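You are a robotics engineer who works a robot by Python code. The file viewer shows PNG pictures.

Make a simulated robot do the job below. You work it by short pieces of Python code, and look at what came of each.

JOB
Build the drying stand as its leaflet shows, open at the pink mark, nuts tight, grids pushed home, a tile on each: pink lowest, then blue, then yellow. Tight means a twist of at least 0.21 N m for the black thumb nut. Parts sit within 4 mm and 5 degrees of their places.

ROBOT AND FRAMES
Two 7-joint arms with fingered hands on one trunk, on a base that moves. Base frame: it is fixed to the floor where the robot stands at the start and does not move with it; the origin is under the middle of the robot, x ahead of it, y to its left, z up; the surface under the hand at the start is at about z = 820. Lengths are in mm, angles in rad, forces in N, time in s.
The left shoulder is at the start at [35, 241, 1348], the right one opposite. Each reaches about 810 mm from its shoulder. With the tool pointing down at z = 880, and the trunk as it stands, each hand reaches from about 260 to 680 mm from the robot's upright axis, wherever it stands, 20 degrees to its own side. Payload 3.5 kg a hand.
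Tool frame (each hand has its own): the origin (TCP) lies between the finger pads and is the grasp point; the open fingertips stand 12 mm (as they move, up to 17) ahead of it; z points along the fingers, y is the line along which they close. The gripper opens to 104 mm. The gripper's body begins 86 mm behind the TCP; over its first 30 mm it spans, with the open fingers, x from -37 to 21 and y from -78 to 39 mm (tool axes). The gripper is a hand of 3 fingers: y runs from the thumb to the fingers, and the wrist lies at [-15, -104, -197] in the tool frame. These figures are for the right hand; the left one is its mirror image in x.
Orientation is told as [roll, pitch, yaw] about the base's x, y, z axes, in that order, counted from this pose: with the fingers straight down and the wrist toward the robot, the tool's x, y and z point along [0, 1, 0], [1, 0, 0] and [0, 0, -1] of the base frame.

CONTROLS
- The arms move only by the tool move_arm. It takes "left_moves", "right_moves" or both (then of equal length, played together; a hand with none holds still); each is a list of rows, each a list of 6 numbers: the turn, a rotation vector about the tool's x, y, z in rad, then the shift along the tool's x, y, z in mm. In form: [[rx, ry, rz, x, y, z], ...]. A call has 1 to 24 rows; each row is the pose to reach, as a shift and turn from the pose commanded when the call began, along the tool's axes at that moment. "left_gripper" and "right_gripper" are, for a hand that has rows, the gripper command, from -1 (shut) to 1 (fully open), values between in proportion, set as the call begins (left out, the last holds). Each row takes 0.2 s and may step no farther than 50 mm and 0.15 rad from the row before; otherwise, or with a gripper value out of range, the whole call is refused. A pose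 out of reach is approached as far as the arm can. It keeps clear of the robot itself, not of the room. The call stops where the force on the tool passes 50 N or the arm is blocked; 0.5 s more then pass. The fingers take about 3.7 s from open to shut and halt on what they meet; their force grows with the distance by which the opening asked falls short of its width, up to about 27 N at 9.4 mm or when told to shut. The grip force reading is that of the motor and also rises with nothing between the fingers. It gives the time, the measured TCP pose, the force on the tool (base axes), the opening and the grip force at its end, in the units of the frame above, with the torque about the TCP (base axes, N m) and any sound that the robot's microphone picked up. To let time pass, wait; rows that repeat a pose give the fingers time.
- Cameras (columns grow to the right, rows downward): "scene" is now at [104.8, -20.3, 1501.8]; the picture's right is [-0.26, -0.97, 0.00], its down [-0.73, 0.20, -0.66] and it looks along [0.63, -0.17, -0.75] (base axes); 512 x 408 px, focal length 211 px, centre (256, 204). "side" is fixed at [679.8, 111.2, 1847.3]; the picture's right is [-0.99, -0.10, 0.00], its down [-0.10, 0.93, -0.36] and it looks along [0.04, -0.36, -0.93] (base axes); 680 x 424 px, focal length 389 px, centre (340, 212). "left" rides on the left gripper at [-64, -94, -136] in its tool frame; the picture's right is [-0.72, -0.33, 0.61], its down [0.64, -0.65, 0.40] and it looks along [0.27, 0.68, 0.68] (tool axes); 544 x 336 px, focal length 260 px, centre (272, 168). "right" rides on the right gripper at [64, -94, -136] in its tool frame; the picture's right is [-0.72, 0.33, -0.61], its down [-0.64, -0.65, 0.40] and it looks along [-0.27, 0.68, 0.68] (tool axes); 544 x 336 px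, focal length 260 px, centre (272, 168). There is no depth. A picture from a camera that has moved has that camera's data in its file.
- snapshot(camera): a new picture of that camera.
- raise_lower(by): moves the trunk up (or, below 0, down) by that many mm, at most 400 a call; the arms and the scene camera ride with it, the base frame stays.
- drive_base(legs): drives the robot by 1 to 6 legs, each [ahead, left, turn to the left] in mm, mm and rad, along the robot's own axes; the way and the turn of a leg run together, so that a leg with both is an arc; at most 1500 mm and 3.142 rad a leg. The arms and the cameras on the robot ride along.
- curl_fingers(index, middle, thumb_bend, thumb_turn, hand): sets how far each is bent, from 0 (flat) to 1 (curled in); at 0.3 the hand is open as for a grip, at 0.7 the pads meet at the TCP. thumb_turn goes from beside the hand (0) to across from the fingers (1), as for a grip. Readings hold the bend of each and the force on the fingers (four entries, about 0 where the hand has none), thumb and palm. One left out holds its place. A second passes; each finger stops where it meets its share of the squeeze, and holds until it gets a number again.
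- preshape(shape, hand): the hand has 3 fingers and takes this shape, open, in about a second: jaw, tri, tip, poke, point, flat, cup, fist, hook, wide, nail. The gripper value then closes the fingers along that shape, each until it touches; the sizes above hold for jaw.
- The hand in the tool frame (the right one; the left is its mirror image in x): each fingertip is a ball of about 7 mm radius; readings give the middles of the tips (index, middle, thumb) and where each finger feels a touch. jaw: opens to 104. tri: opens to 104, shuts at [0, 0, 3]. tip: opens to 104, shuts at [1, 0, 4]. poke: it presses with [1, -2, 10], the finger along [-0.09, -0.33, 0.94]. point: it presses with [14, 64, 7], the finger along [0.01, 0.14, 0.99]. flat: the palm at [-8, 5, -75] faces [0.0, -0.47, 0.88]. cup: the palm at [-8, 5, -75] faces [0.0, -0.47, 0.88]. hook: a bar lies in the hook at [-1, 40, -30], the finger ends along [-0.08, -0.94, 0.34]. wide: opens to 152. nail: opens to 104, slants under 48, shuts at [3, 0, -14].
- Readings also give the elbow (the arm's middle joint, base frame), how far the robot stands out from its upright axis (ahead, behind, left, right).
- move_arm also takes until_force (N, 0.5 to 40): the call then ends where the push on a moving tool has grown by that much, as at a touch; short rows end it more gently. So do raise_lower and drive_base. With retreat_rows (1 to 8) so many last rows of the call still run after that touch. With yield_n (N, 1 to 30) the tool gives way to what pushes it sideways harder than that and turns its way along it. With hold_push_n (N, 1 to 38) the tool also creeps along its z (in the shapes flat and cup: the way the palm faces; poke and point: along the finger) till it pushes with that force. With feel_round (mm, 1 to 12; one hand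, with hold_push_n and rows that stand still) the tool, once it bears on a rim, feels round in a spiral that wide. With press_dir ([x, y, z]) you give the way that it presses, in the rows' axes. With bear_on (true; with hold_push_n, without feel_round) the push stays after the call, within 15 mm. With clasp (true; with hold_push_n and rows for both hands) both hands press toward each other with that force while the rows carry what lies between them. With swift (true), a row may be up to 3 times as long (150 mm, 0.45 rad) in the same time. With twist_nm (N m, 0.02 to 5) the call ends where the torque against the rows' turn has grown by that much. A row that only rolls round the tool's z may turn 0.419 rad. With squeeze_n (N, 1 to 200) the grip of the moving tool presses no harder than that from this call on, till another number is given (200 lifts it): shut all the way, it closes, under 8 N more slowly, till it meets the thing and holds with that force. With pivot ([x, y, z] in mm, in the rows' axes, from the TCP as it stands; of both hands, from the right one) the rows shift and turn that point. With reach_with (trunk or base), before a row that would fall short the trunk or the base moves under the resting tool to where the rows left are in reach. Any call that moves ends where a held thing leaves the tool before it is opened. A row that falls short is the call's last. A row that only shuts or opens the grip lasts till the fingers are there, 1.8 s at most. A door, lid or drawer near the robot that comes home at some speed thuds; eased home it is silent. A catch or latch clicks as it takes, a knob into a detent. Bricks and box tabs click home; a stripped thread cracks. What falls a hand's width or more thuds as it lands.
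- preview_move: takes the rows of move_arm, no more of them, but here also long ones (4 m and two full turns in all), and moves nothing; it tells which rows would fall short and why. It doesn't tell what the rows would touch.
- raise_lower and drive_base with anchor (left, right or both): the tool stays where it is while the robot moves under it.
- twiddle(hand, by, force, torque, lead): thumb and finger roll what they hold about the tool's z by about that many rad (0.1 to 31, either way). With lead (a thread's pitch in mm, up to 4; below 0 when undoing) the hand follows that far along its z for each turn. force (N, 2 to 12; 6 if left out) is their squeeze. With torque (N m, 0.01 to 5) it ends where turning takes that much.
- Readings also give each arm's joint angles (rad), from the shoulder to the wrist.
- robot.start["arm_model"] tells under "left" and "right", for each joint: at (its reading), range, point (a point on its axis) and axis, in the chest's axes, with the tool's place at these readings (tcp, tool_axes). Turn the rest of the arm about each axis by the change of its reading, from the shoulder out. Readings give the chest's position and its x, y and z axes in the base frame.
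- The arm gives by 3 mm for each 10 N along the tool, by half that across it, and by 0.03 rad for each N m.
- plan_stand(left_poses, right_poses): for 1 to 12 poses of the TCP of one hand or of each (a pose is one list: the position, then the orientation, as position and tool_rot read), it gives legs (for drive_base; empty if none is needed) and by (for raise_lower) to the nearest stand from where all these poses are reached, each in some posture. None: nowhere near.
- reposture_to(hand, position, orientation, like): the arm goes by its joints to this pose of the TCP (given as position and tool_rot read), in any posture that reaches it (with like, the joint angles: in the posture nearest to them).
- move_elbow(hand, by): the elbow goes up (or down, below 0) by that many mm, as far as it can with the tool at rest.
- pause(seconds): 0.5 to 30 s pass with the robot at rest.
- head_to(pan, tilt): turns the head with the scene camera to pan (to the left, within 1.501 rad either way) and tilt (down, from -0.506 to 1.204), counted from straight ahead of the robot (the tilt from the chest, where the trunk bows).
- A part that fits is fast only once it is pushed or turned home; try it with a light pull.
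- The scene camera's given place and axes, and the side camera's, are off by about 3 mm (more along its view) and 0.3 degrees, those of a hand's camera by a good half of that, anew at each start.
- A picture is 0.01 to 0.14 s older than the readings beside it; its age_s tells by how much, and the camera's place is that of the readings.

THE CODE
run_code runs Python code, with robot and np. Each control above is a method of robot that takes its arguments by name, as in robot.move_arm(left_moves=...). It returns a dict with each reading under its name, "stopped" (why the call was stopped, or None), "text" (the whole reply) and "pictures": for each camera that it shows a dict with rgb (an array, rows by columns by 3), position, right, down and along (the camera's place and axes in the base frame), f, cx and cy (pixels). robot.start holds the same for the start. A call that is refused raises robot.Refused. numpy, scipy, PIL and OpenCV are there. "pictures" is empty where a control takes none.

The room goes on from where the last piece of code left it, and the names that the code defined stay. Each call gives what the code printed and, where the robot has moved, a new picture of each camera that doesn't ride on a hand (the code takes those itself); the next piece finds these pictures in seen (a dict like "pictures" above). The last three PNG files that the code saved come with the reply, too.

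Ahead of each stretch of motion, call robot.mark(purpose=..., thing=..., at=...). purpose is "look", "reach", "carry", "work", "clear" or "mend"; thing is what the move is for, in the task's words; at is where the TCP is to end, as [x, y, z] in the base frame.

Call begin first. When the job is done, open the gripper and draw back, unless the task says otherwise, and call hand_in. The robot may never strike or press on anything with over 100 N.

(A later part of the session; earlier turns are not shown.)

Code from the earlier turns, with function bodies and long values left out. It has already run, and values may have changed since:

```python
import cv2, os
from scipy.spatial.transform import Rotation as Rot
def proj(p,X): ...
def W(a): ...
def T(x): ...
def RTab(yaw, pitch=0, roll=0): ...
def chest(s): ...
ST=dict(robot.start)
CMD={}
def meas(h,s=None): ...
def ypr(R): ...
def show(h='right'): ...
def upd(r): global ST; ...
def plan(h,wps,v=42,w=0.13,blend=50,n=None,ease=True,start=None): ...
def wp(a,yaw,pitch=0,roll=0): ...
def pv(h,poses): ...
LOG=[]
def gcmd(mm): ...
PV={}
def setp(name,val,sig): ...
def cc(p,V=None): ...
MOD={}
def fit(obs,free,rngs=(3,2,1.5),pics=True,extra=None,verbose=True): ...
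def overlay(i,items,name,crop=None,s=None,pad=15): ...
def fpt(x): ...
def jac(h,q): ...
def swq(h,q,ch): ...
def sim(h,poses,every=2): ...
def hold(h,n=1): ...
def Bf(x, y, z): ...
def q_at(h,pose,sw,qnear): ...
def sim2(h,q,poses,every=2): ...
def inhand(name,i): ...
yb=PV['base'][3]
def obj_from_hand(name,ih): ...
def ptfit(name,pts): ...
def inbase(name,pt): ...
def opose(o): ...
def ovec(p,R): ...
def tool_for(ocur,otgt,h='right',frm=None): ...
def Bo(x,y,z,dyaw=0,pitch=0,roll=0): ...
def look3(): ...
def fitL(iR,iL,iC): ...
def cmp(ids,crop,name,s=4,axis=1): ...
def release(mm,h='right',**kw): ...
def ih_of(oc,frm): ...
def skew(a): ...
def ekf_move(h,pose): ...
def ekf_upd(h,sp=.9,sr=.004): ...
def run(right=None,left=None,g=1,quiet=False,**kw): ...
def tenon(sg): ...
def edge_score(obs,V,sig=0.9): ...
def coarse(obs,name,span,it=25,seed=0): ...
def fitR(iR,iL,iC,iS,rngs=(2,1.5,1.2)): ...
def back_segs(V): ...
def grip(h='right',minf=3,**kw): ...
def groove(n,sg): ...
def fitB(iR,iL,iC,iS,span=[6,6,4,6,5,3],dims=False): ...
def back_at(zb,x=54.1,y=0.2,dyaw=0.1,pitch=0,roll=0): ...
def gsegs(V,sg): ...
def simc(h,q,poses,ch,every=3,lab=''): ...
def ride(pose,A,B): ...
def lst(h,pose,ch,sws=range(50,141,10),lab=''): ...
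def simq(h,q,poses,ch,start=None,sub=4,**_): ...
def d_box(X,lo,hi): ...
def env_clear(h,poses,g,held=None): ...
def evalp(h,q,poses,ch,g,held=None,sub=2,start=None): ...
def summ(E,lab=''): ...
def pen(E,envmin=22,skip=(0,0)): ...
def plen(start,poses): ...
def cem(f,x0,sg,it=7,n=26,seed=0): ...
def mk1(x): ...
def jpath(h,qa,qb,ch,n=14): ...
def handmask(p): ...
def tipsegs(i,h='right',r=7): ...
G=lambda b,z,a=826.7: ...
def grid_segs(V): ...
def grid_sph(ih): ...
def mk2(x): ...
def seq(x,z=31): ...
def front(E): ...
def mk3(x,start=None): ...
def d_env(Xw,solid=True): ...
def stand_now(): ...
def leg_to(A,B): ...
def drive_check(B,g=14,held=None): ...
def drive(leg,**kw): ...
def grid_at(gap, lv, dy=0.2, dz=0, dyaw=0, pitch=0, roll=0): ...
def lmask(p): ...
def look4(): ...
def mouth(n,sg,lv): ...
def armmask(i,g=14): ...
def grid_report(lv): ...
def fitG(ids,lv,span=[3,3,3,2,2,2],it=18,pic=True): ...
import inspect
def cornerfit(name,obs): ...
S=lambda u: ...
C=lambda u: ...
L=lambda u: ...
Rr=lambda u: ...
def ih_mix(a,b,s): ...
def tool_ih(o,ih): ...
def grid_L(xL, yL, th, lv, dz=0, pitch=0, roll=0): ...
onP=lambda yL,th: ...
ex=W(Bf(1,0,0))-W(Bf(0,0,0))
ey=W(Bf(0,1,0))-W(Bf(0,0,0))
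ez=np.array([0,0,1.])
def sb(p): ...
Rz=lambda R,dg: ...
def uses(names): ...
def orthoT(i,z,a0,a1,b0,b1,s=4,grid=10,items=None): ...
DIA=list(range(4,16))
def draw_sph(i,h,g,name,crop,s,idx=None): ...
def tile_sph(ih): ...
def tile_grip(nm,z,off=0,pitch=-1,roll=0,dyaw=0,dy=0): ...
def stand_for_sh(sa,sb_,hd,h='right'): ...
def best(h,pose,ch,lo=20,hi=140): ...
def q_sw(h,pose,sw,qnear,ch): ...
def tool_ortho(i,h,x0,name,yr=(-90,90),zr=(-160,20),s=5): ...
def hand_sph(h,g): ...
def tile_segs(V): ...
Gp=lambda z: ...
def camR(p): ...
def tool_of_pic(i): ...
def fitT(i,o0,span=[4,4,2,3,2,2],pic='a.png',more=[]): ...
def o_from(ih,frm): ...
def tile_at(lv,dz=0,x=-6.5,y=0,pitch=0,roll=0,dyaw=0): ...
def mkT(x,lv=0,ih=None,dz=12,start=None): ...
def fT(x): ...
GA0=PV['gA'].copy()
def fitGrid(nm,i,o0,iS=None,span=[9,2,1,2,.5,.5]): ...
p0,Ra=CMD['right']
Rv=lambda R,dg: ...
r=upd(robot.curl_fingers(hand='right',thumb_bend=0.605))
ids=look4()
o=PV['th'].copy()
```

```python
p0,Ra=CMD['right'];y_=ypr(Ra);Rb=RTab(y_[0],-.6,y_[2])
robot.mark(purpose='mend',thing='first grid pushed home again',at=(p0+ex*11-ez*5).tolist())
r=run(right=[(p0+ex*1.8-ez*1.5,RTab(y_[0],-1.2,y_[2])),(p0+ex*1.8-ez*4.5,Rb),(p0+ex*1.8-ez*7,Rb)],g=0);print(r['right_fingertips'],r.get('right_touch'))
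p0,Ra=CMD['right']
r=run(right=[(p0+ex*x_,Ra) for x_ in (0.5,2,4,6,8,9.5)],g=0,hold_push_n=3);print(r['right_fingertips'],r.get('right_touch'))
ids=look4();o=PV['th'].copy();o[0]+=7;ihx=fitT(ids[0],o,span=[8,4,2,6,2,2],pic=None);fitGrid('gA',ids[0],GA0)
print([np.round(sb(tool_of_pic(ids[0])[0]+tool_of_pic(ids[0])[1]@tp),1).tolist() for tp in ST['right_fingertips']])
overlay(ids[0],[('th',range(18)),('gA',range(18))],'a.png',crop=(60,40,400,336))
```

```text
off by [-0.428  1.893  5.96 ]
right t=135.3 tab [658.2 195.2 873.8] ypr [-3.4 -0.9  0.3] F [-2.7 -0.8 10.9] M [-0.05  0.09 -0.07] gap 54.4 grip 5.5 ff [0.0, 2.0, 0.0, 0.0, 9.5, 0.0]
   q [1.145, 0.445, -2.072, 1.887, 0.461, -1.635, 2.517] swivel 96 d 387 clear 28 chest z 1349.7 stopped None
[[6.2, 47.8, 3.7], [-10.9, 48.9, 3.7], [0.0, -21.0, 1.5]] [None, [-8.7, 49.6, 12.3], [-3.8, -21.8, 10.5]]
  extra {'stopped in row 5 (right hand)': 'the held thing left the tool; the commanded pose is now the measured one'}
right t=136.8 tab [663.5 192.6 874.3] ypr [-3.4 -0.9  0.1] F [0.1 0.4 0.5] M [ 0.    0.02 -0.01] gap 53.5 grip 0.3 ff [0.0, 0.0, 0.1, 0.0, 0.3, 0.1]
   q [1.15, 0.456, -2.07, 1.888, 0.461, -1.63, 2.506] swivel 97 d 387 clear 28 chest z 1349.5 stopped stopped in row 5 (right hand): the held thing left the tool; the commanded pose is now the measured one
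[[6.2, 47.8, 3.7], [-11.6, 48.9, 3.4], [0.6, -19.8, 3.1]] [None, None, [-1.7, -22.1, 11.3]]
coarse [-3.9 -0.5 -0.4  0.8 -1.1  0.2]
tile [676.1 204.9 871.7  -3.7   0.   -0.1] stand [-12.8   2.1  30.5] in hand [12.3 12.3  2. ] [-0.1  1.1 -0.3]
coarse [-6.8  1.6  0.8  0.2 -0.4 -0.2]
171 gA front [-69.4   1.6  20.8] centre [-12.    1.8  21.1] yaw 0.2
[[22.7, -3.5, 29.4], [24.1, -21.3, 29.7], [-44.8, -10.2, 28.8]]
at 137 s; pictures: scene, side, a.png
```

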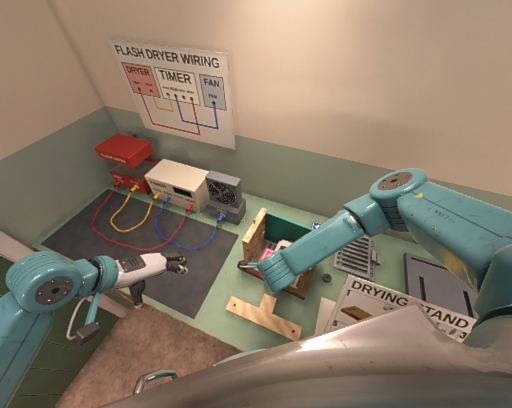

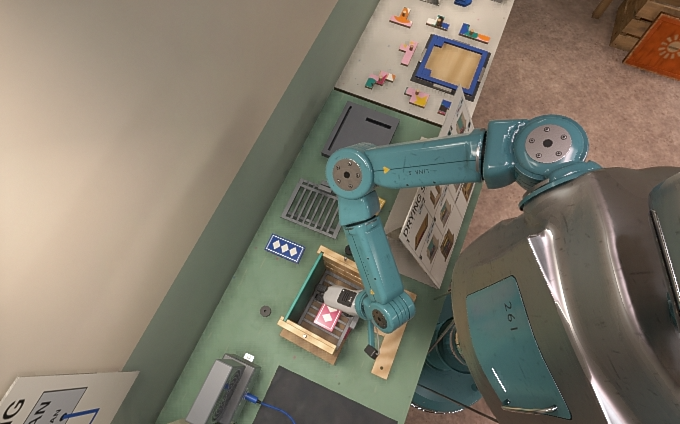

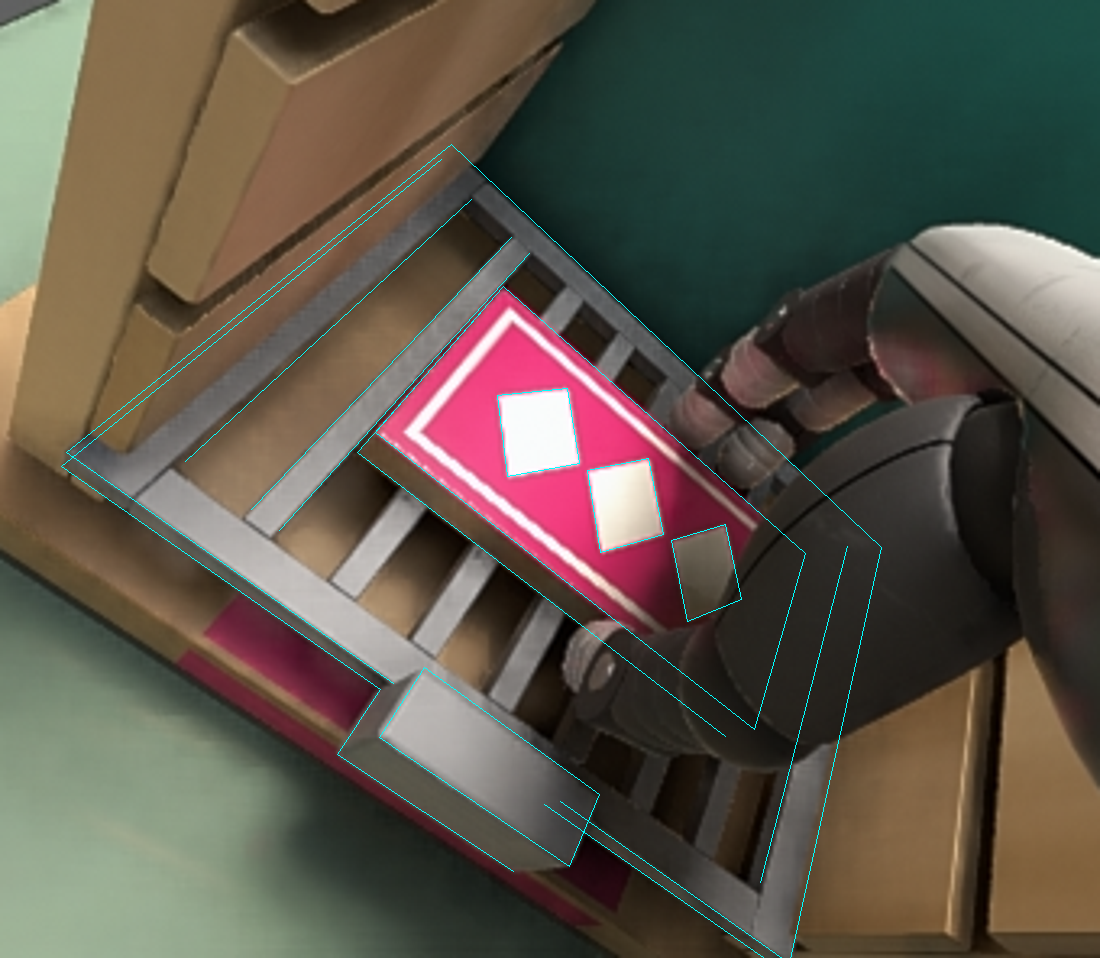

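```python
print(T(CMD['left'][0]),ypr(CMD['left'][1]),T(meas('left')[0]));LPARK=CMD['left'];SApk=stand_now()
hf=Bf(-69.4-13,1,27)  # handle front face
RL_=RTab(-22,-25,0);tipc=np.array([3,22,4.])
Lp=lambda gap,dz=0:(W(hf)-ex*(7+gap)+ez*dz-RL_@tipc,RL_)
print(T(Lp(0)[0]))
p0,Ra=CMD['right'];up1=(p0-ex*2+ez*16,Ra)
G2=lambda b,z,a=826.7: wp([a,b-18.1,z-5.8],90.5,-12)
def mkR(x): 
    A=plan('right',[(p0-ex*8+ez*100,Ra),wp([x[0],x[1],1045],x[2],x[3],x[4]),wp(x[5:8],x[8],x[9],x[10])],start=up1,blend=[30,50],v=40,w=.12)
    B=plan('right',[wp(x[11:14],x[14],x[15]),G2(-78,935),G2(-76,885)],start=A[-1],blend=[60,30],v=40,w=.12);return A,B
def fR(x):
    A,B=mkR(x);E=evalp('right',ST['right_joint angles'],A+B,chest(ST),50,start=up1);return pen(E,22,(8,0))+plen(up1,A+B)+20*max(0,E['q'][:,1].max()-1.4)+.3*max(0,40-E['cl'][4:].min())
XR=cem(fR,[665,190,10,0,0, 750,130,1062,48,0,0, 825,-30,1020,82,-5],[8,8,6,4,4, 15,15,8,8,5,5, 12,20,15,5,4],it=6)
A_,B_=mkR(XR);E=evalp('right',ST['right_joint angles'],A_+B_+[G2(-74.5,861),G2(-54,848)],chest(ST),50,start=up1);summ(E,'R');print(len(A_),len(B_),np.round(E['cl']),np.round(E['env']))
PLf=plan('left',[Lp(45,45),Lp(10)],n=len(A_),blend=50)
E=evalp('left',ST['left_joint angles'],PLf+[Lp(-9)],chest(ST),30);summ(E,'L');print(np.round(E['env']))
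def hh(Pr,Pl,gr,gl):
    o=[]
    for a,b in zip(Pr,Pl):
        Sr,Sl=hand_sph('right',gr),hand_sph('left',gl);Xr=a[0]+Sr[:,:3]@a[1].T;Xl=b[0]+Sl[:,:3]@b[1].T
        o.append((np.linalg.norm(Xr[:,None]-Xl[None],axis=-1)-Sr[:,3,None]-Sl[None,:,3]).min())
    return np.round(o)
print(hh(A_,PLf,60,80))
for g_ in (30,45):
    Sl=hand_sph('left',g_);print(np.round([np.r_[sb(Lp(0)[0]+RL_@s_[:3]),s_[3]] for s_ in Sl[:7]]).tolist())
pv('left',PLf)
```

```text
[450.643 426.703 999.377] [-22.646   0.104  -0.05 ] [ 449.684  427.132 1000.275]
[578.481 214.841 862.558]
cem 33.9 [ 657.  206.   10.    2.   -4.  754.  133. 1045.   36.    6.   -1.  853.   11.  990.   98.    1.]
R n=26 sw 95..110 dmax 541 leaf 45 env 16 margin 0.00 q6max -0.53 sing2 0.10 maxdq 0.40 [ 0.24  1.13 -0.87  0.96  2.68 -0.92 -2.09]
10 14 [ 45.  66.  91. 119. 136. 133. 124. 121. 128. 132. 133. 137. 145. 155. 167. 180. 194. 195. 191. 182. 165. 145. 117.  95.  70.  59.] [16. 17. 18. 20. 20. 22. 29. 35. 39. 44. 41. 39. 34. 32. 31. 26. 26. 33. 36. 36. 34. 33. 30. 29. 31. 35. 42. 49. 53. 57. 60. 64. 67. 70. 67. 56. 46. 36. 34.
 32. 37. 43. 49. 55. 56. 58. 58. 58. 58. 58. 58. 58.]
L n=11 sw 37..4 dmax 444 leaf 207 env 20 margin 0.25 q6max -0.48 sing2 1.01 maxdq 0.16 [-0.02  0.09 -0.77  1.61  0.52 -0.48 -0.57]
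[164. 157. 144. 132. 120. 109.  99.  91.  84.  78.  73.  69.  68.  69.  69.  70.  56.  39.  34.  28.  23.  20.]
[110.  97.  93. 102. 114. 121. 132. 148. 175. 185.]
[[-92.0, -8.0, 27.0, 7.0], [-87.0, 9.0, 27.0, 7.0], [-129.0, 10.0, 9.0, 7.0], [-90.0, -12.0, 49.0, 8.0], [-78.0, 9.0, 46.0, 8.0], [-95.0, -13.0, 70.0, 9.0], [-77.0, 12.0, 67.0, 9.0]]
[[-86.0, -10.0, 30.0, 7.0], [-80.0, 7.0, 30.0, 7.0], [-135.0, 12.0, 6.0, 7.0], [-86.0, -14.0, 52.0, 8.0], [-73.0, 7.0, 49.0, 8.0], [-93.0, -14.0, 72.0, 9.0], [-73.0, 10.0, 69.0, 9.0]]
10 rows: every row is in reach
at 137 s; pictures: scene, side
```

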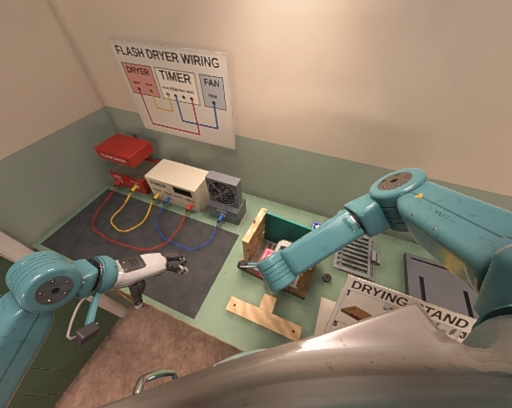

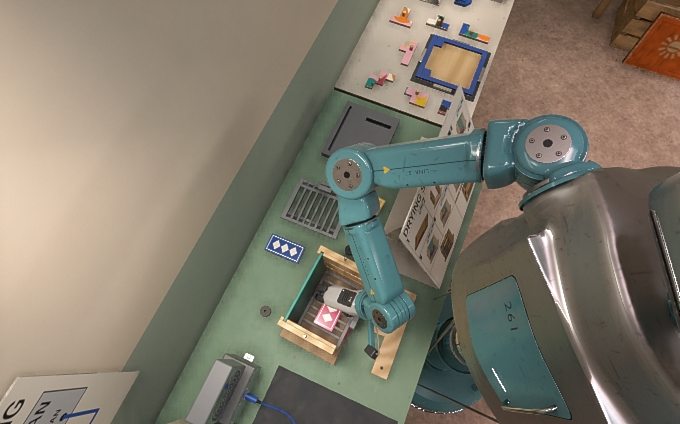

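```python
for i in (79,83,85): print(LOG[i]['st']['right_joint angles'],swq('right',LOG[i]['st']['right_joint angles'],chest(LOG[i]['st'])))
def fR(x):
    A,B=mkR(x);E=evalp('right',ST['right_joint angles'],A+B+[G2(-54,848)],chest(ST),50,start=up1);return pen(E,25,(8,0))+plen(up1,A+B)+40*max(0,E['q'][:,1].max()-1.33)+.3*max(0,40-E['cl'][4:].min())+.1*max(0,E['sw'][-1]-98)
XR=cem(fR,[668,195,18,0,0, 770,140,1055,45,0,0, 835,0,1000,82,-5],[6,8,6,4,4, 15,15,6,8,5,5, 12,20,15,6,4],it=12)
A_,B_=mkR(XR);E=evalp('right',ST['right_joint angles'],A_+B_+[G2(-74.5,861),G2(-54,848)],chest(ST),50,start=up1);summ(E,'R');print(len(A_),len(B_),np.round(E['cl']),np.round(E['env']));print(np.round(E['q'],2))
print(np.round(env_clear('right',[up1]+A_,(84,30))))
```

```text
[0.368, 1.297, -1.079, 1.148, 2.826, -0.841, -2.059] (np.float64(118.2325441586734), np.float64(518.3947416762925), np.float64(103.09855163069795))
[0.197, 1.126, -0.717, 1.066, 2.508, -0.878, -1.922] (np.float64(102.20119287916572), np.float64(528.8745014992909), np.float64(54.89712640096664))
[0.127, 1.257, -0.667, 1.241, 2.538, -0.833, -1.843] (np.float64(105.64762706886715), np.float64(505.4684095076914), np.float64(87.88282561030567))
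cem 38.0 [ 669.  202.   15.    1.   -1.  787.  119. 1050.   39.   10.    6.  864.   39.  980.   93.   -3.]
R n=26 sw 95..109 dmax 541 leaf 45 env 16 margin 0.00 q6max -0.49 sing2 0.11 maxdq 0.37 [ 0.22  1.13 -0.84  0.96  2.66 -0.93 -2.08]
10 14 [ 46.  68.  94. 114. 125. 124. 124. 136. 161. 172. 172. 175. 179. 185. 193. 196. 192. 185. 176. 170. 156. 140. 109.  90.  68.  57.] [16. 17. 19. 20. 19. 22. 25. 29. 32. 36. 33. 33. 32. 33. 33. 38. 41. 43. 44. 46. 45. 44. 44. 46. 50. 54. 60. 67. 74. 76. 75. 67. 59. 51. 43. 35. 31. 27. 31.
 34. 40. 45. 50. 55. 57. 58. 58. 58. 58. 58. 58. 58.]
[[ 1.21  0.49 -2.04  2.01  0.51 -1.7   2.5 ]
 [ 1.27  0.51 -1.99  2.11  0.58 -1.78  2.49]
 [ 1.35  0.55 -1.96  2.21  0.64 -1.81  2.43]
 [ 1.43  0.6  -1.95  2.28  0.67 -1.76  2.31]
 [ 1.51  0.68 -1.94  2.32  0.69 -1.68  2.17]
 [ 1.57  0.81 -1.95  2.35  0.69 -1.53  1.99]
 [ 1.62  0.98 -1.98  2.33  0.72 -1.32  1.76]
 [ 1.67  1.13 -2.    2.26  0.8  -1.11  1.49]
 [ 1.71  1.23 -2.02  2.15  0.97 -0.94  1.18]
 [ 1.73  1.26 -2.03  2.11  1.05 -0.89  1.05]
 [ 1.72  1.28 -2.04  2.08  1.06 -0.84  0.95]
 [ 1.71  1.32 -2.06  2.04  1.12 -0.73  0.75]
 [ 1.71  1.34 -2.08  1.98  1.22 -0.64  0.51]
 [ 1.7   1.35 -2.1   1.92  1.38 -0.55  0.23]
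 [ 1.67  1.36 -2.11  1.84  1.6  -0.5  -0.11]
 [ 1.62  1.36 -2.08  1.76  1.85 -0.49 -0.48]
 [ 1.54  1.35 -2.02  1.66  2.09 -0.52 -0.84]
 [ 1.45  1.34 -1.96  1.56  2.3  -0.59 -1.17]
 [ 1.33  1.36 -1.89  1.47  2.51 -0.66 -1.51]
 [ 1.23  1.41 -1.86  1.43  2.68 -0.7  -1.74]
 [ 0.91  1.46 -1.61  1.38  2.81 -0.76 -1.92]
 [ 0.54  1.46 -1.31  1.29  2.86 -0.84 -2.09]
 [ 0.23  1.34 -0.97  1.15  2.86 -0.89 -2.11]
 [ 0.13  1.27 -0.8   1.09  2.74 -0.92 -2.07]
 [ 0.18  1.18 -0.82  0.98  2.7  -0.96 -2.1 ]
 [ 0.22  1.13 -0.84  0.96  2.66 -0.93 -2.08]]
[ 8.  9. 10. 12. 11. 14. 14. 20. 21. 25. 26. 30. 31. 34. 40. 41. 40. 42. 44. 47.]
at 137 s; pictures: none, as the robot has not moved
```

```python
robot.mark(purpose='clear',thing='pink tile',at=up1[0].tolist())
r=run(right=[(p0-ex*.3+ez*4,Ra),(p0-ex*1+ez*11,Ra),up1],g=0);print(r['right_fingertips'])
A_=plan('right',[(p0-ex*10+ez*100,Ra),wp([668,200,1050],15,0,0),wp([790,110,1058],48,4,2)],blend=[30,50],v=40,w=.12)
PLf=plan('left',[Lp(50,45),Lp(14)],n=len(A_),blend=50)
print(hh(A_,PLf,60,80),np.round(env_clear('right',[up1]+A_,(84,30))))
robot.mark(purpose='mend',thing='first grid pushed home again',at=Lp(-4)[0].tolist())
r=run(right=A_,left=PLf,right_gripper=gcmd(21),left_gripper=gcmd(40))
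ids=look4();print(r['left_fingertips'],r['right_fingertips'])
print([np.round(sb(meas('left')[0]+meas('left')[1]@tp),1).tolist() for tp in ST['left_fingertips']])
overlay(ids[1],[('th',range(18)),('gA',range(18))],'a.png',crop=(100,20,480,320));overlay(ids[3],[('th',range(16)),('gA',range(9))],'b.png',pad=25)
```

```text
right t=137.9 tab [659.9 193.2 890.1] ypr [-3.4 -1.   0.2] F [-0.6  0.5 -0.6] M [0.   0.03 0.01] gap 52.4 grip 0.1 ff [0.0, 0.1, 0.1, 0.0, 0.0, 0.1]
   q [1.169, 0.468, -2.051, 1.944, 0.478, -1.674, 2.503] swivel 96 d 375 clear 34 chest z 1349.5 stopped None
[[6.2, 47.8, 3.7], [-11.6, 48.9, 3.4], [1.9, -19.5, 1.3]]
[111. 101. 103. 115. 134. 144. 157. 174. 195. 223. 234.] [ 9. 10. 11. 13. 13. 16. 16. 23. 25. 30. 33. 37. 39. 40. 39. 40. 45. 45. 46. 50. 52. 55.]
right t=140.5 tab [ 788.5  110.3 1059.2] ypr [48.   3.9  1.7] F [-0.6 -0.3 -0.2] M [-0.01 -0.    0.03] gap 23.4 grip 0.1 ff [0.0, 0.1, 0.0, 0.0, 0.0, 0.0]
   q [1.738, 1.335, -2.033, 2.171, 0.955, -0.836, 0.901] swivel 101 d 322 clear 167 chest z 1349.9 stopped None
left t=140.5 tab [564.9 214.9 862.5] ypr [-22.2 -24.8  -0.1] F [-0.5  0.2  0.3] M [-0.03  0.01 -0.02] gap 39.5 grip 0.0 ff [0.0, 0.0, 0.0, 0.1, 0.1, 0.1]
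   q [-0.061, 0.15, -0.782, 1.674, 0.518, -0.478, -0.553] swivel 6 d 431 clear 217 chest z 1349.9 stopped None
[[-6.3, 27.3, 3.7], [11.8, 26.1, 3.6], [0.1, -27.4, 3.9]] [[6.5, 18.3, 3.5], [-11.3, 18.3, 3.9], [-0.5, -17.9, 2.4]]
[[-101.4, -10.3, 29.3], [-96.8, 7.2, 28.9], [-146.5, 11.1, 6.2]]
at 141 s; pictures: scene, side, a.png, b.png
```

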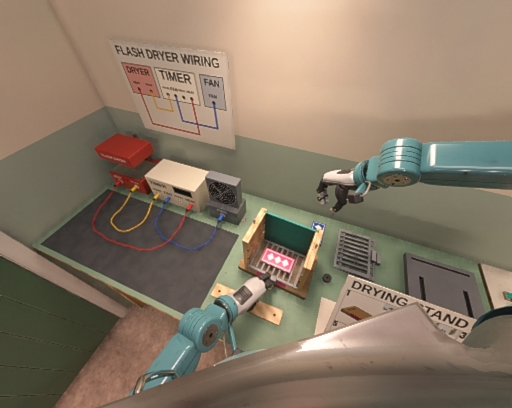

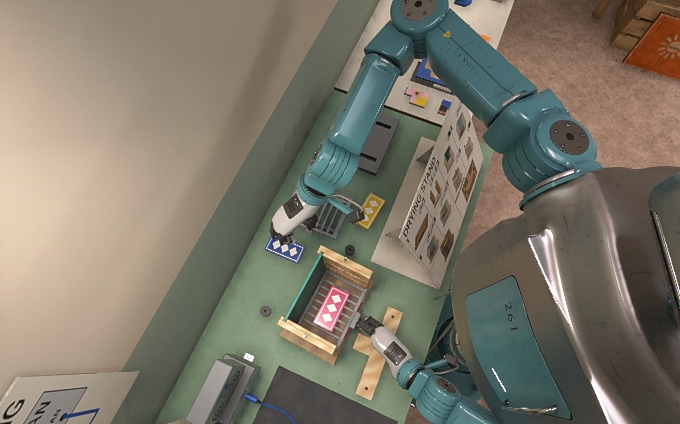

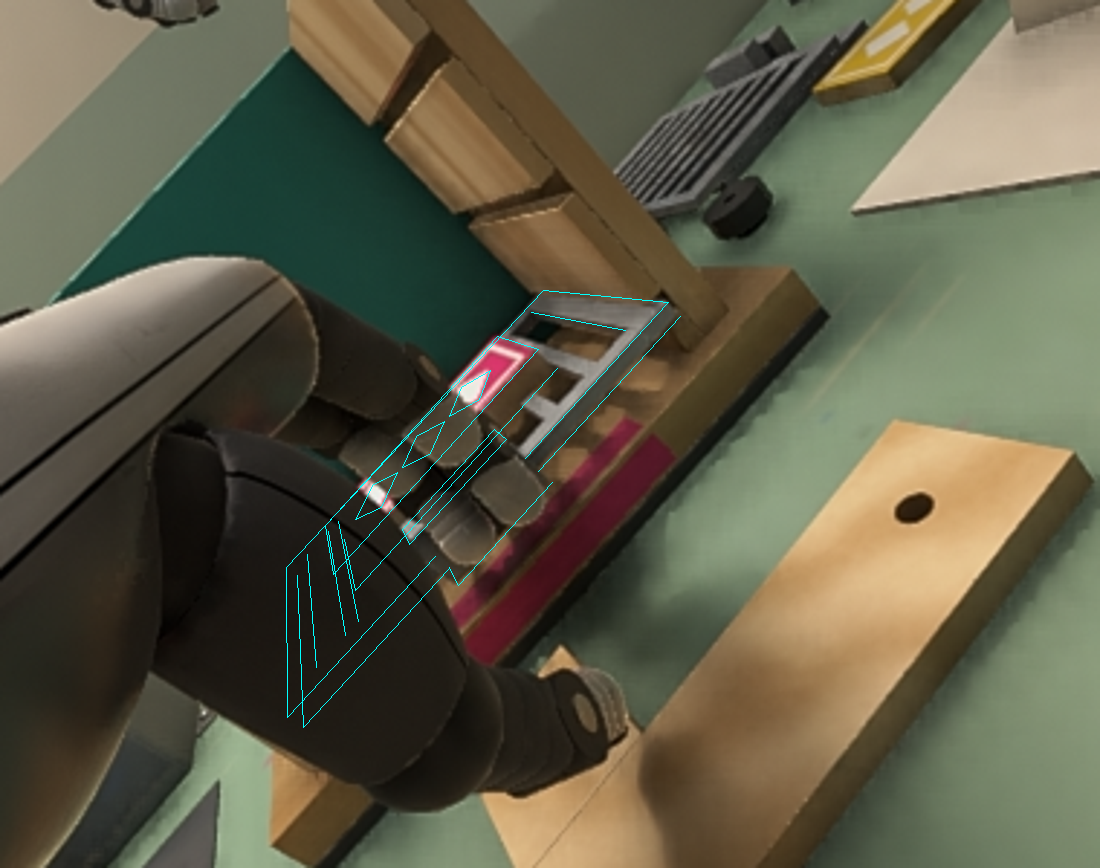

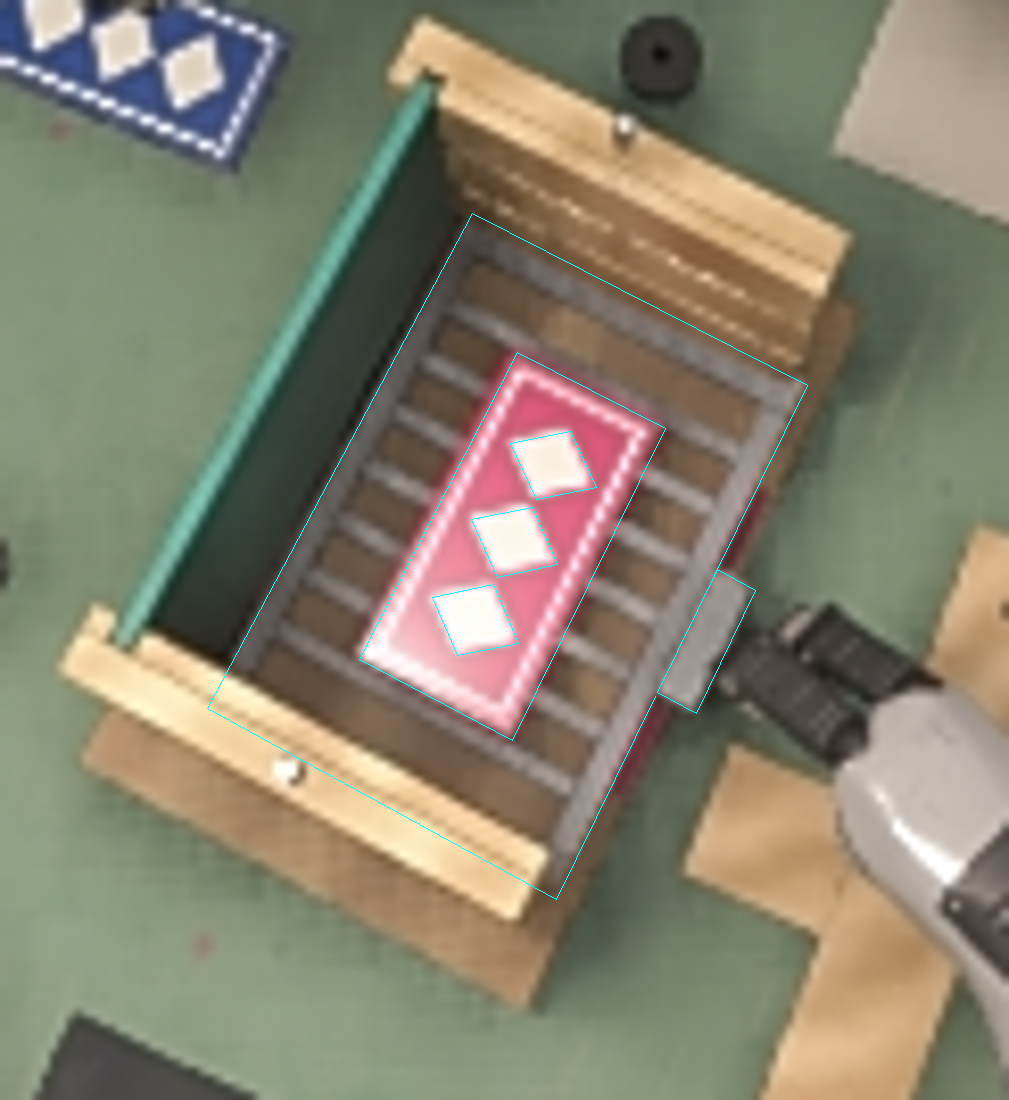

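```python
p0,Ra=CMD['left']
r=run(left=[(p0+ex*x_-ey*min(4,x_),Ra) for x_ in (3,6,9,11.5,14,16,18)],g=0,until_force=3.5);print(r['left_fingertips'],r.get('left_touch'))
ids=look4();armmask(ids[3])
def fitSide(nm,tl,iS,o0,t0_):
    setp(nm,o0,[10,3,.3,2,.2,.2]);setp(tl,t0_,[10,5,.3,4]);ob=[(iS,nm,[0,1,6,7,8,14,15]),(iS,tl,DIA)]
    coarse(ob,nm,[6,1,.1,1,.1,.1],it=8);coarse(ob,tl,[7,4,.1,4],it=10);fit(ob,[nm,tl],rngs=(1.5,1),verbose=False)
    print(nm,'front',np.round(inbase(nm,[0,0,0]),1),'yaw %.1f'%(PV[nm][3]-yb),tl,np.round(inbase(tl,[0,0,0]),1),'yaw %.1f'%(PV[tl][3]-yb))
fitSide('gA','pink',ids[3],GA0,tile_at(0)[:4])
overlay(ids[1],[('pink',range(18)),('gA',range(18))],'a.png',crop=(230,80,400,230));overlay(ids[3],[('pink',range(16)),('gA',range(9))],'b.png',pad=25)
```

```text
extra {'stopped in row 7 (left hand)': "the force on the tool changed by as much as was asked; the commanded pose now lies on the row's line, as far along as the tool got"}
left t=142.7 tab [574.6 210.8 863.4] ypr [-22.2 -24.8  -0. ] F [-3.8 -0.6  1.1] M [ 0.   -0.04 -0.04] gap 39.0 grip 0.2 ff [0.0, 2.8, 0.0, 0.1, 0.0, 0.0]
   q [-0.045, 0.119, -0.784, 1.646, 0.503, -0.482, -0.55] swivel 5 d 437 clear 210 chest z 1349.9 stopped stopped in row 7 (left hand): the force on the tool changed by as much as was asked; the commanded pose now lies on the row's line, as far along as the tool got
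[[-6.3, 27.3, 3.7], [11.6, 25.8, 3.9], [0.1, -27.4, 3.9]] [None, [12.7, 38.8, 2.5], None]
coarse [ 0.9  1.   0.   1.   0.  -0. ]
coarse [0.4 1.  0.1 0.9]
gA front [-62.3   1.1  20.4] yaw 0.9 pink [-6.3  1.2 30.7] yaw 0.9
at 143 s; pictures: scene, side, a.png, b.png
```

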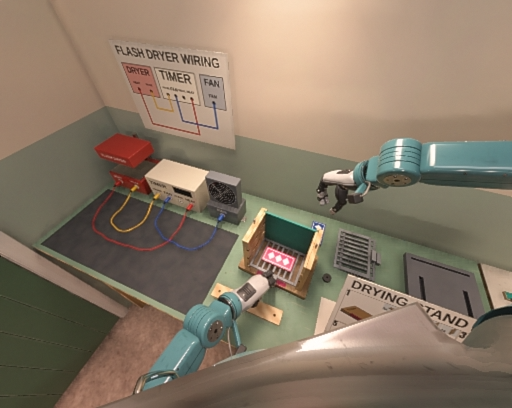

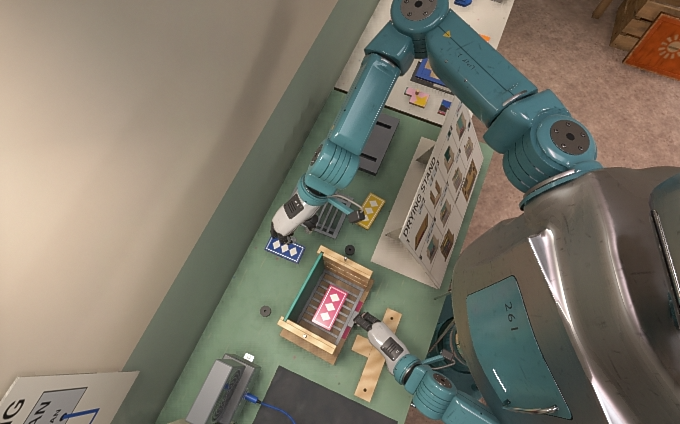

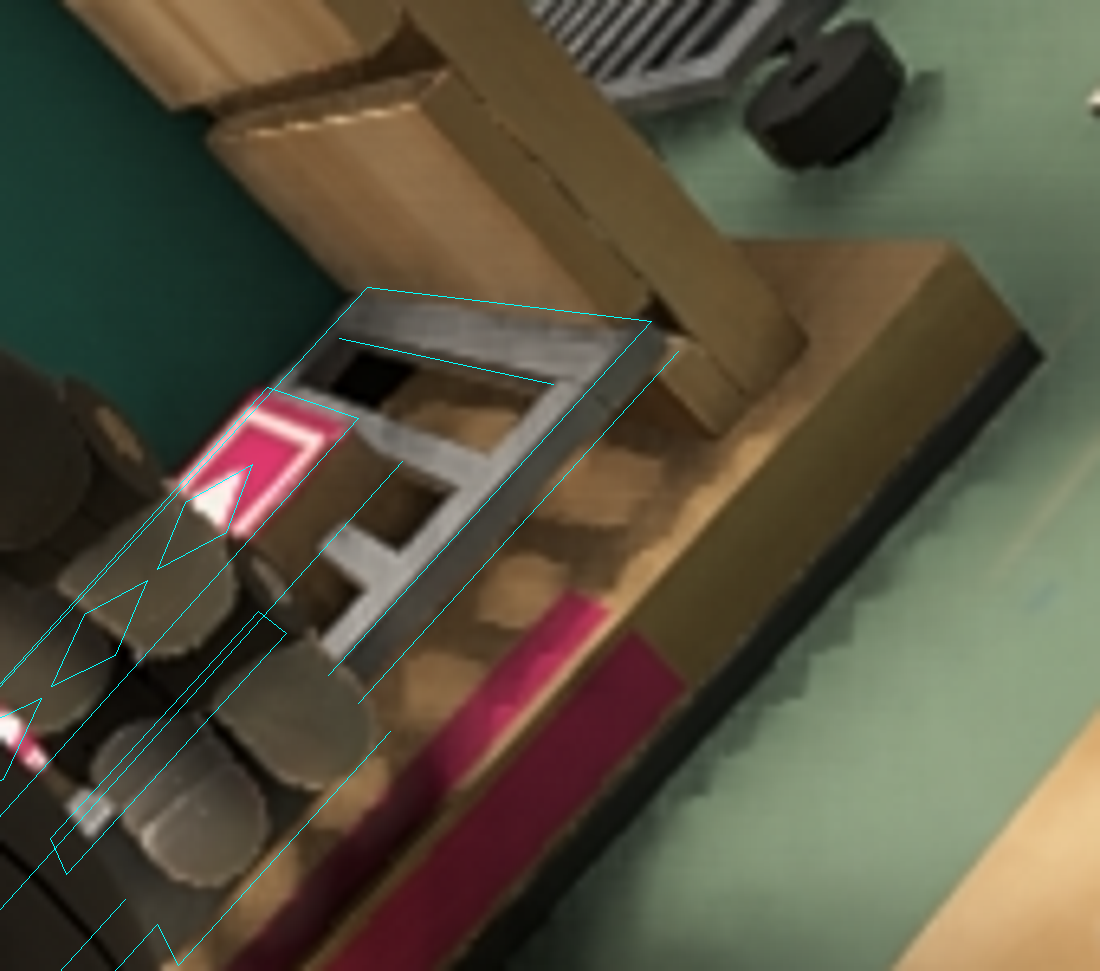

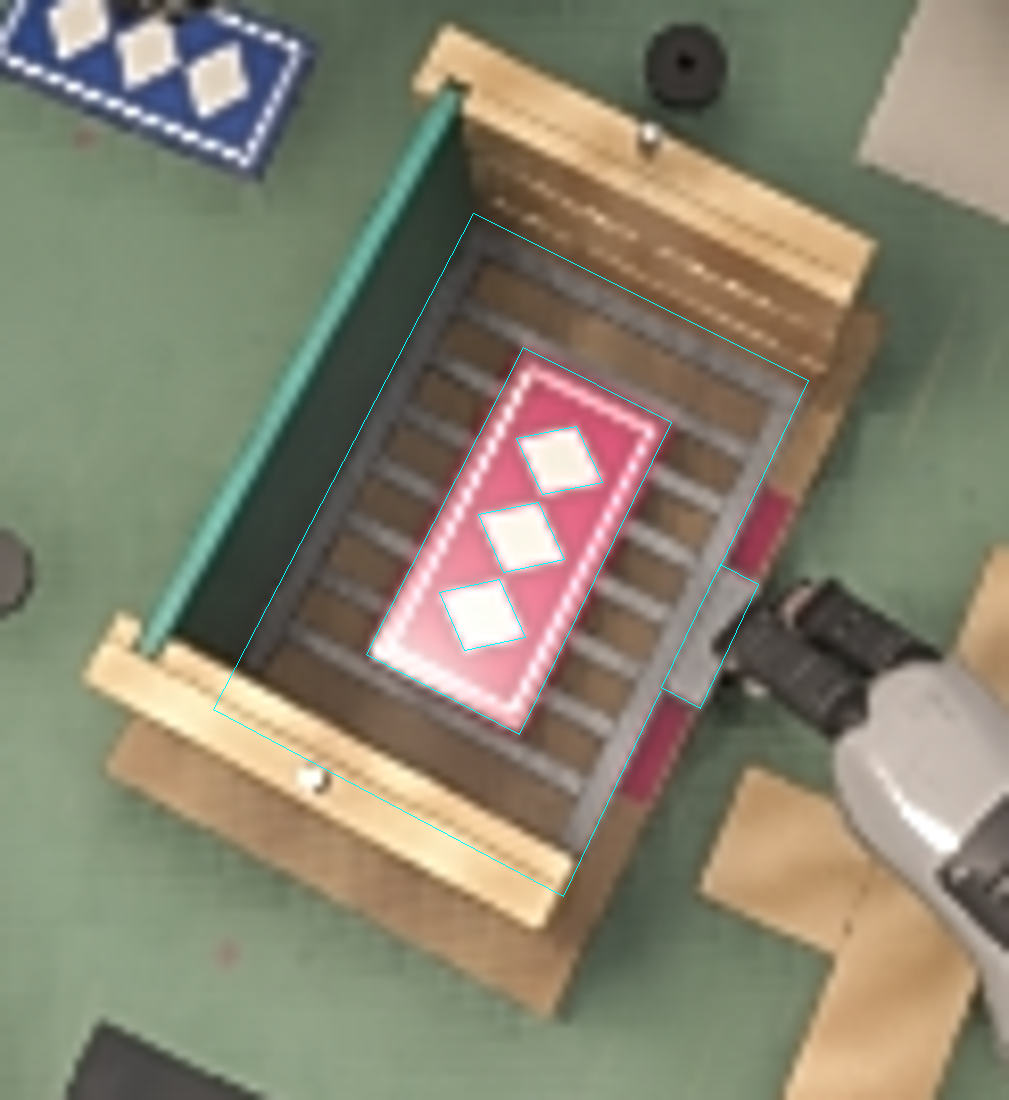

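```python
def shift_between(i,j,box):
    a=cv2.cvtColor(LOG[i]['rgb'],cv2.COLOR_RGB2GRAY).astype(np.float32)[box[1]:box[3],box[0]:box[2]];b=cv2.cvtColor(LOG[j]['rgb'],cv2.COLOR_RGB2GRAY).astype(np.float32)[box[1]:box[3],box[0]:box[2]]
    _,Mx=cv2.findTransformECC(a,b,np.eye(2,3,dtype=np.float32),cv2.MOTION_TRANSLATION,(3,50,1e-5),None,3);return Mx[:,2]
def stand_moved(j,i=105):
    for nm,pt in [('baseFL',Bf(-75,115,0)),('baseRL',Bf(75,115,0)),('baseFR',Bf(-75,-115,0)),('topRR',Bf(60,-88,160)),('topRL',Bf(60,88,160))]:
        u=proj(cc(LOG[i]),W(pt)).astype(int)
        try: print(nm,np.round(shift_between(i,j,(u[0]-8,u[1]-8,u[0]+9,u[1]+9))*2.5,1),end=' ')
        except Exception as e: print(nm,'hidden',end=' ')
    print()
stand_moved(ids[3])
B_=plan('right',[wp([828,20,1030],75,-3,0),G2(-78,935),G2(-76,885)],blend=[60,30],v=40,w=.12)
for sw in (100,90,80,70):
    s=q_at('right',CMD['right'],sw,ST['right_joint angles']);E=evalp('right',s[0],B_+[G2(-74.5,861),G2(-54,848)],chest(ST),21);summ(E,'%d by %d'%(sw,s[2][2]-ST['right_elbow'][2]))
```

```text
baseFL [0. 0.] baseRL [0.3 0.6] baseFR [-0.2 -1.1] topRR [-0.7  0.3] topRL [-1.  -0.7] 
100 by -1 n=12 sw 100..111 dmax 541 leaf 60 env 56 margin 0.00 q6max -0.49 sing2 0.00 maxdq 0.57 [ 0.25  1.13 -0.9   0.95  2.7  -0.92 -2.1 ]
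90 by -41 n=12 sw 92..108 dmax 541 leaf 55 env 56 margin 0.00 q6max -0.48 sing2 0.00 maxdq 0.59 [ 0.22  1.12 -0.82  0.95  2.64 -0.93 -2.07]
80 by -82 n=12 sw 84..104 dmax 541 leaf 48 env 56 margin 0.06 q6max -0.46 sing2 0.00 maxdq 0.61 [ 0.17  1.1  -0.71  0.95  2.56 -0.95 -2.03]
70 by -121 n=12 sw 74..99 dmax 541 leaf 39 env 56 margin 0.08 q6max -0.43 sing2 0.00 maxdq 0.66 [ 0.12  1.07 -0.59  0.95  2.46 -0.97 -1.99]
at 143 s; pictures: none, as the robot has not moved
```

```python
def mkR2(x): return plan('right',[wp(x[0:3],x[3],x[4],x[5]),wp(x[6:9],x[9],x[10],x[11]),G2(-76,885)],blend=[50,50],v=40,w=.12)
q_now=np.array(ST['right_joint angles'])
def fR2(x,q=None):
    B=mkR2(x);E=evalp('right',q_now if q is None else q,B+[G2(-54,848)],chest(ST),21)
    zmin=min(T(p[0])[2] for p in B[:-2])
    return pen(E,25)+plen(CMD['right'],B)+60*max(0,E['q'][:,1].max()-1.36)+.3*max(0,40-E['cl'].min())+.5*max(0,882-zmin)
XR2=cem(fR2,[850,90,985,58,0,3, 840,0,905,80,-8,3],[15,20,15,8,6,6, 12,20,10,6,6,6],it=12)
B_=mkR2(XR2);E=evalp('right',q_now,B_+[G2(-74.5,861),G2(-54,848)],chest(ST),21);summ(E);print(np.round(E['q'],2),np.round(E['env']),np.round(E['sw']))
```

```text
cem 18.1 [ 842.  132. 1020.   65.   10.    9.  853.  -11.  887.   77.   -4.    9.]
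 n=13 sw 102..109 dmax 541 leaf 56 env 33 margin 0.11 q6max -0.51 sing2 0.27 maxdq 0.37 [ 0.22  1.12 -0.84  0.95  2.66 -0.93 -2.08]
[[ 1.74  1.3  -2.04  2.08  1.08 -0.77  0.75]
 [ 1.73  1.23 -2.06  1.9   1.34 -0.68  0.45]
 [ 1.67  1.16 -2.06  1.72  1.64 -0.63  0.08]
 [ 1.56  1.18 -2.02  1.6   1.87 -0.58 -0.28]
 [ 1.43  1.23 -1.96  1.55  2.05 -0.53 -0.58]
 [ 1.26  1.26 -1.86  1.46  2.29 -0.51 -0.93]
 [ 1.07  1.26 -1.74  1.35  2.54 -0.55 -1.29]
 [ 0.87  1.27 -1.6   1.24  2.74 -0.64 -1.62]
 [ 0.52  1.28 -1.23  1.17  2.75 -0.76 -1.83]
 [ 0.22  1.27 -0.9   1.11  2.75 -0.88 -2.01]
 [ 0.14  1.26 -0.81  1.09  2.74 -0.92 -2.07]
 [ 0.18  1.18 -0.82  0.97  2.7  -0.96 -2.1 ]
 [ 0.22  1.12 -0.84  0.95  2.66 -0.93 -2.08]] [56. 56. 59. 63. 67. 62. 52. 43. 41. 40. 38. 37. 35. 34. 34. 35. 39. 44. 49. 54. 56. 58. 58. 58. 58. 58.] [102. 105. 108. 110. 111. 114. 116. 119. 117. 116. 115. 113. 110.]
at 143 s; pictures: none, as the robot has not moved
```

```python
B_=plan('right',[wp(XR2[0:3],*XR2[3:6]),wp([853,-11,895],77,-4,9),G2(-76,885)],blend=[50,50],v=34,w=.1)
E=evalp('right',q_now,B_,chest(ST),21);summ(E)
p0,Ra=CMD['left'];LP2=(LPARK[0],RTab(-22.6,-8,0))
PLb=plan('left',[(p0-ex*40+ez*25,Ra),LP2],n=len(B_),blend=30)
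robot.mark(purpose='reach',thing='second grid',at=G2(-54,848)[0].tolist())
r=run(right=B_,left=PLb)
ids=look4();print(r['right_fingertips']);stand_moved(ids[3])
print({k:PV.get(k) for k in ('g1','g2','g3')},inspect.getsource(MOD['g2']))
overlay(ids[0],[('g2',range(14)),tipsegs(ids[0])],'a.png');overlay(ids[3],[('g2',range(9)),('g3',range(9))],'b.png')
```

```text
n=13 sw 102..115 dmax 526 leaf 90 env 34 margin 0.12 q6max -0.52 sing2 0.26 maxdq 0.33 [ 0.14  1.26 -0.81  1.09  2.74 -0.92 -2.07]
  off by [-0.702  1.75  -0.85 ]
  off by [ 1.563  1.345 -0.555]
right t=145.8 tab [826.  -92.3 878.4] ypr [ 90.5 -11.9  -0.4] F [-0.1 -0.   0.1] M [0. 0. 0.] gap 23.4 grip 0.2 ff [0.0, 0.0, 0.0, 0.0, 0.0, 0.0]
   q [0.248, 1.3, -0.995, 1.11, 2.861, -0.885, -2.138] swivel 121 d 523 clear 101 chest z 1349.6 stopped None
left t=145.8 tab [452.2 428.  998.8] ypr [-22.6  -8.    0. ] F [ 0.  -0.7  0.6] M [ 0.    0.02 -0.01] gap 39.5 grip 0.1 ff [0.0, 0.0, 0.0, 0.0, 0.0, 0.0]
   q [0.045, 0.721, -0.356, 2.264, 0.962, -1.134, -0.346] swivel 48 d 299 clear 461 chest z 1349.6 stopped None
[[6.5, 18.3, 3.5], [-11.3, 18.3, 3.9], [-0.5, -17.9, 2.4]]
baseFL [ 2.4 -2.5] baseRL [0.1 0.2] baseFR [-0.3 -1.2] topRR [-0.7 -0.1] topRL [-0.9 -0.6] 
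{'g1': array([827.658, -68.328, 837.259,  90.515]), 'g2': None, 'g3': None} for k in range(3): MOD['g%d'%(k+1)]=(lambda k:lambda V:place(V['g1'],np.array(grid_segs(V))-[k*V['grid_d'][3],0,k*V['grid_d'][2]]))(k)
at 146 s; pictures: scene, side, a.png, b.png
```

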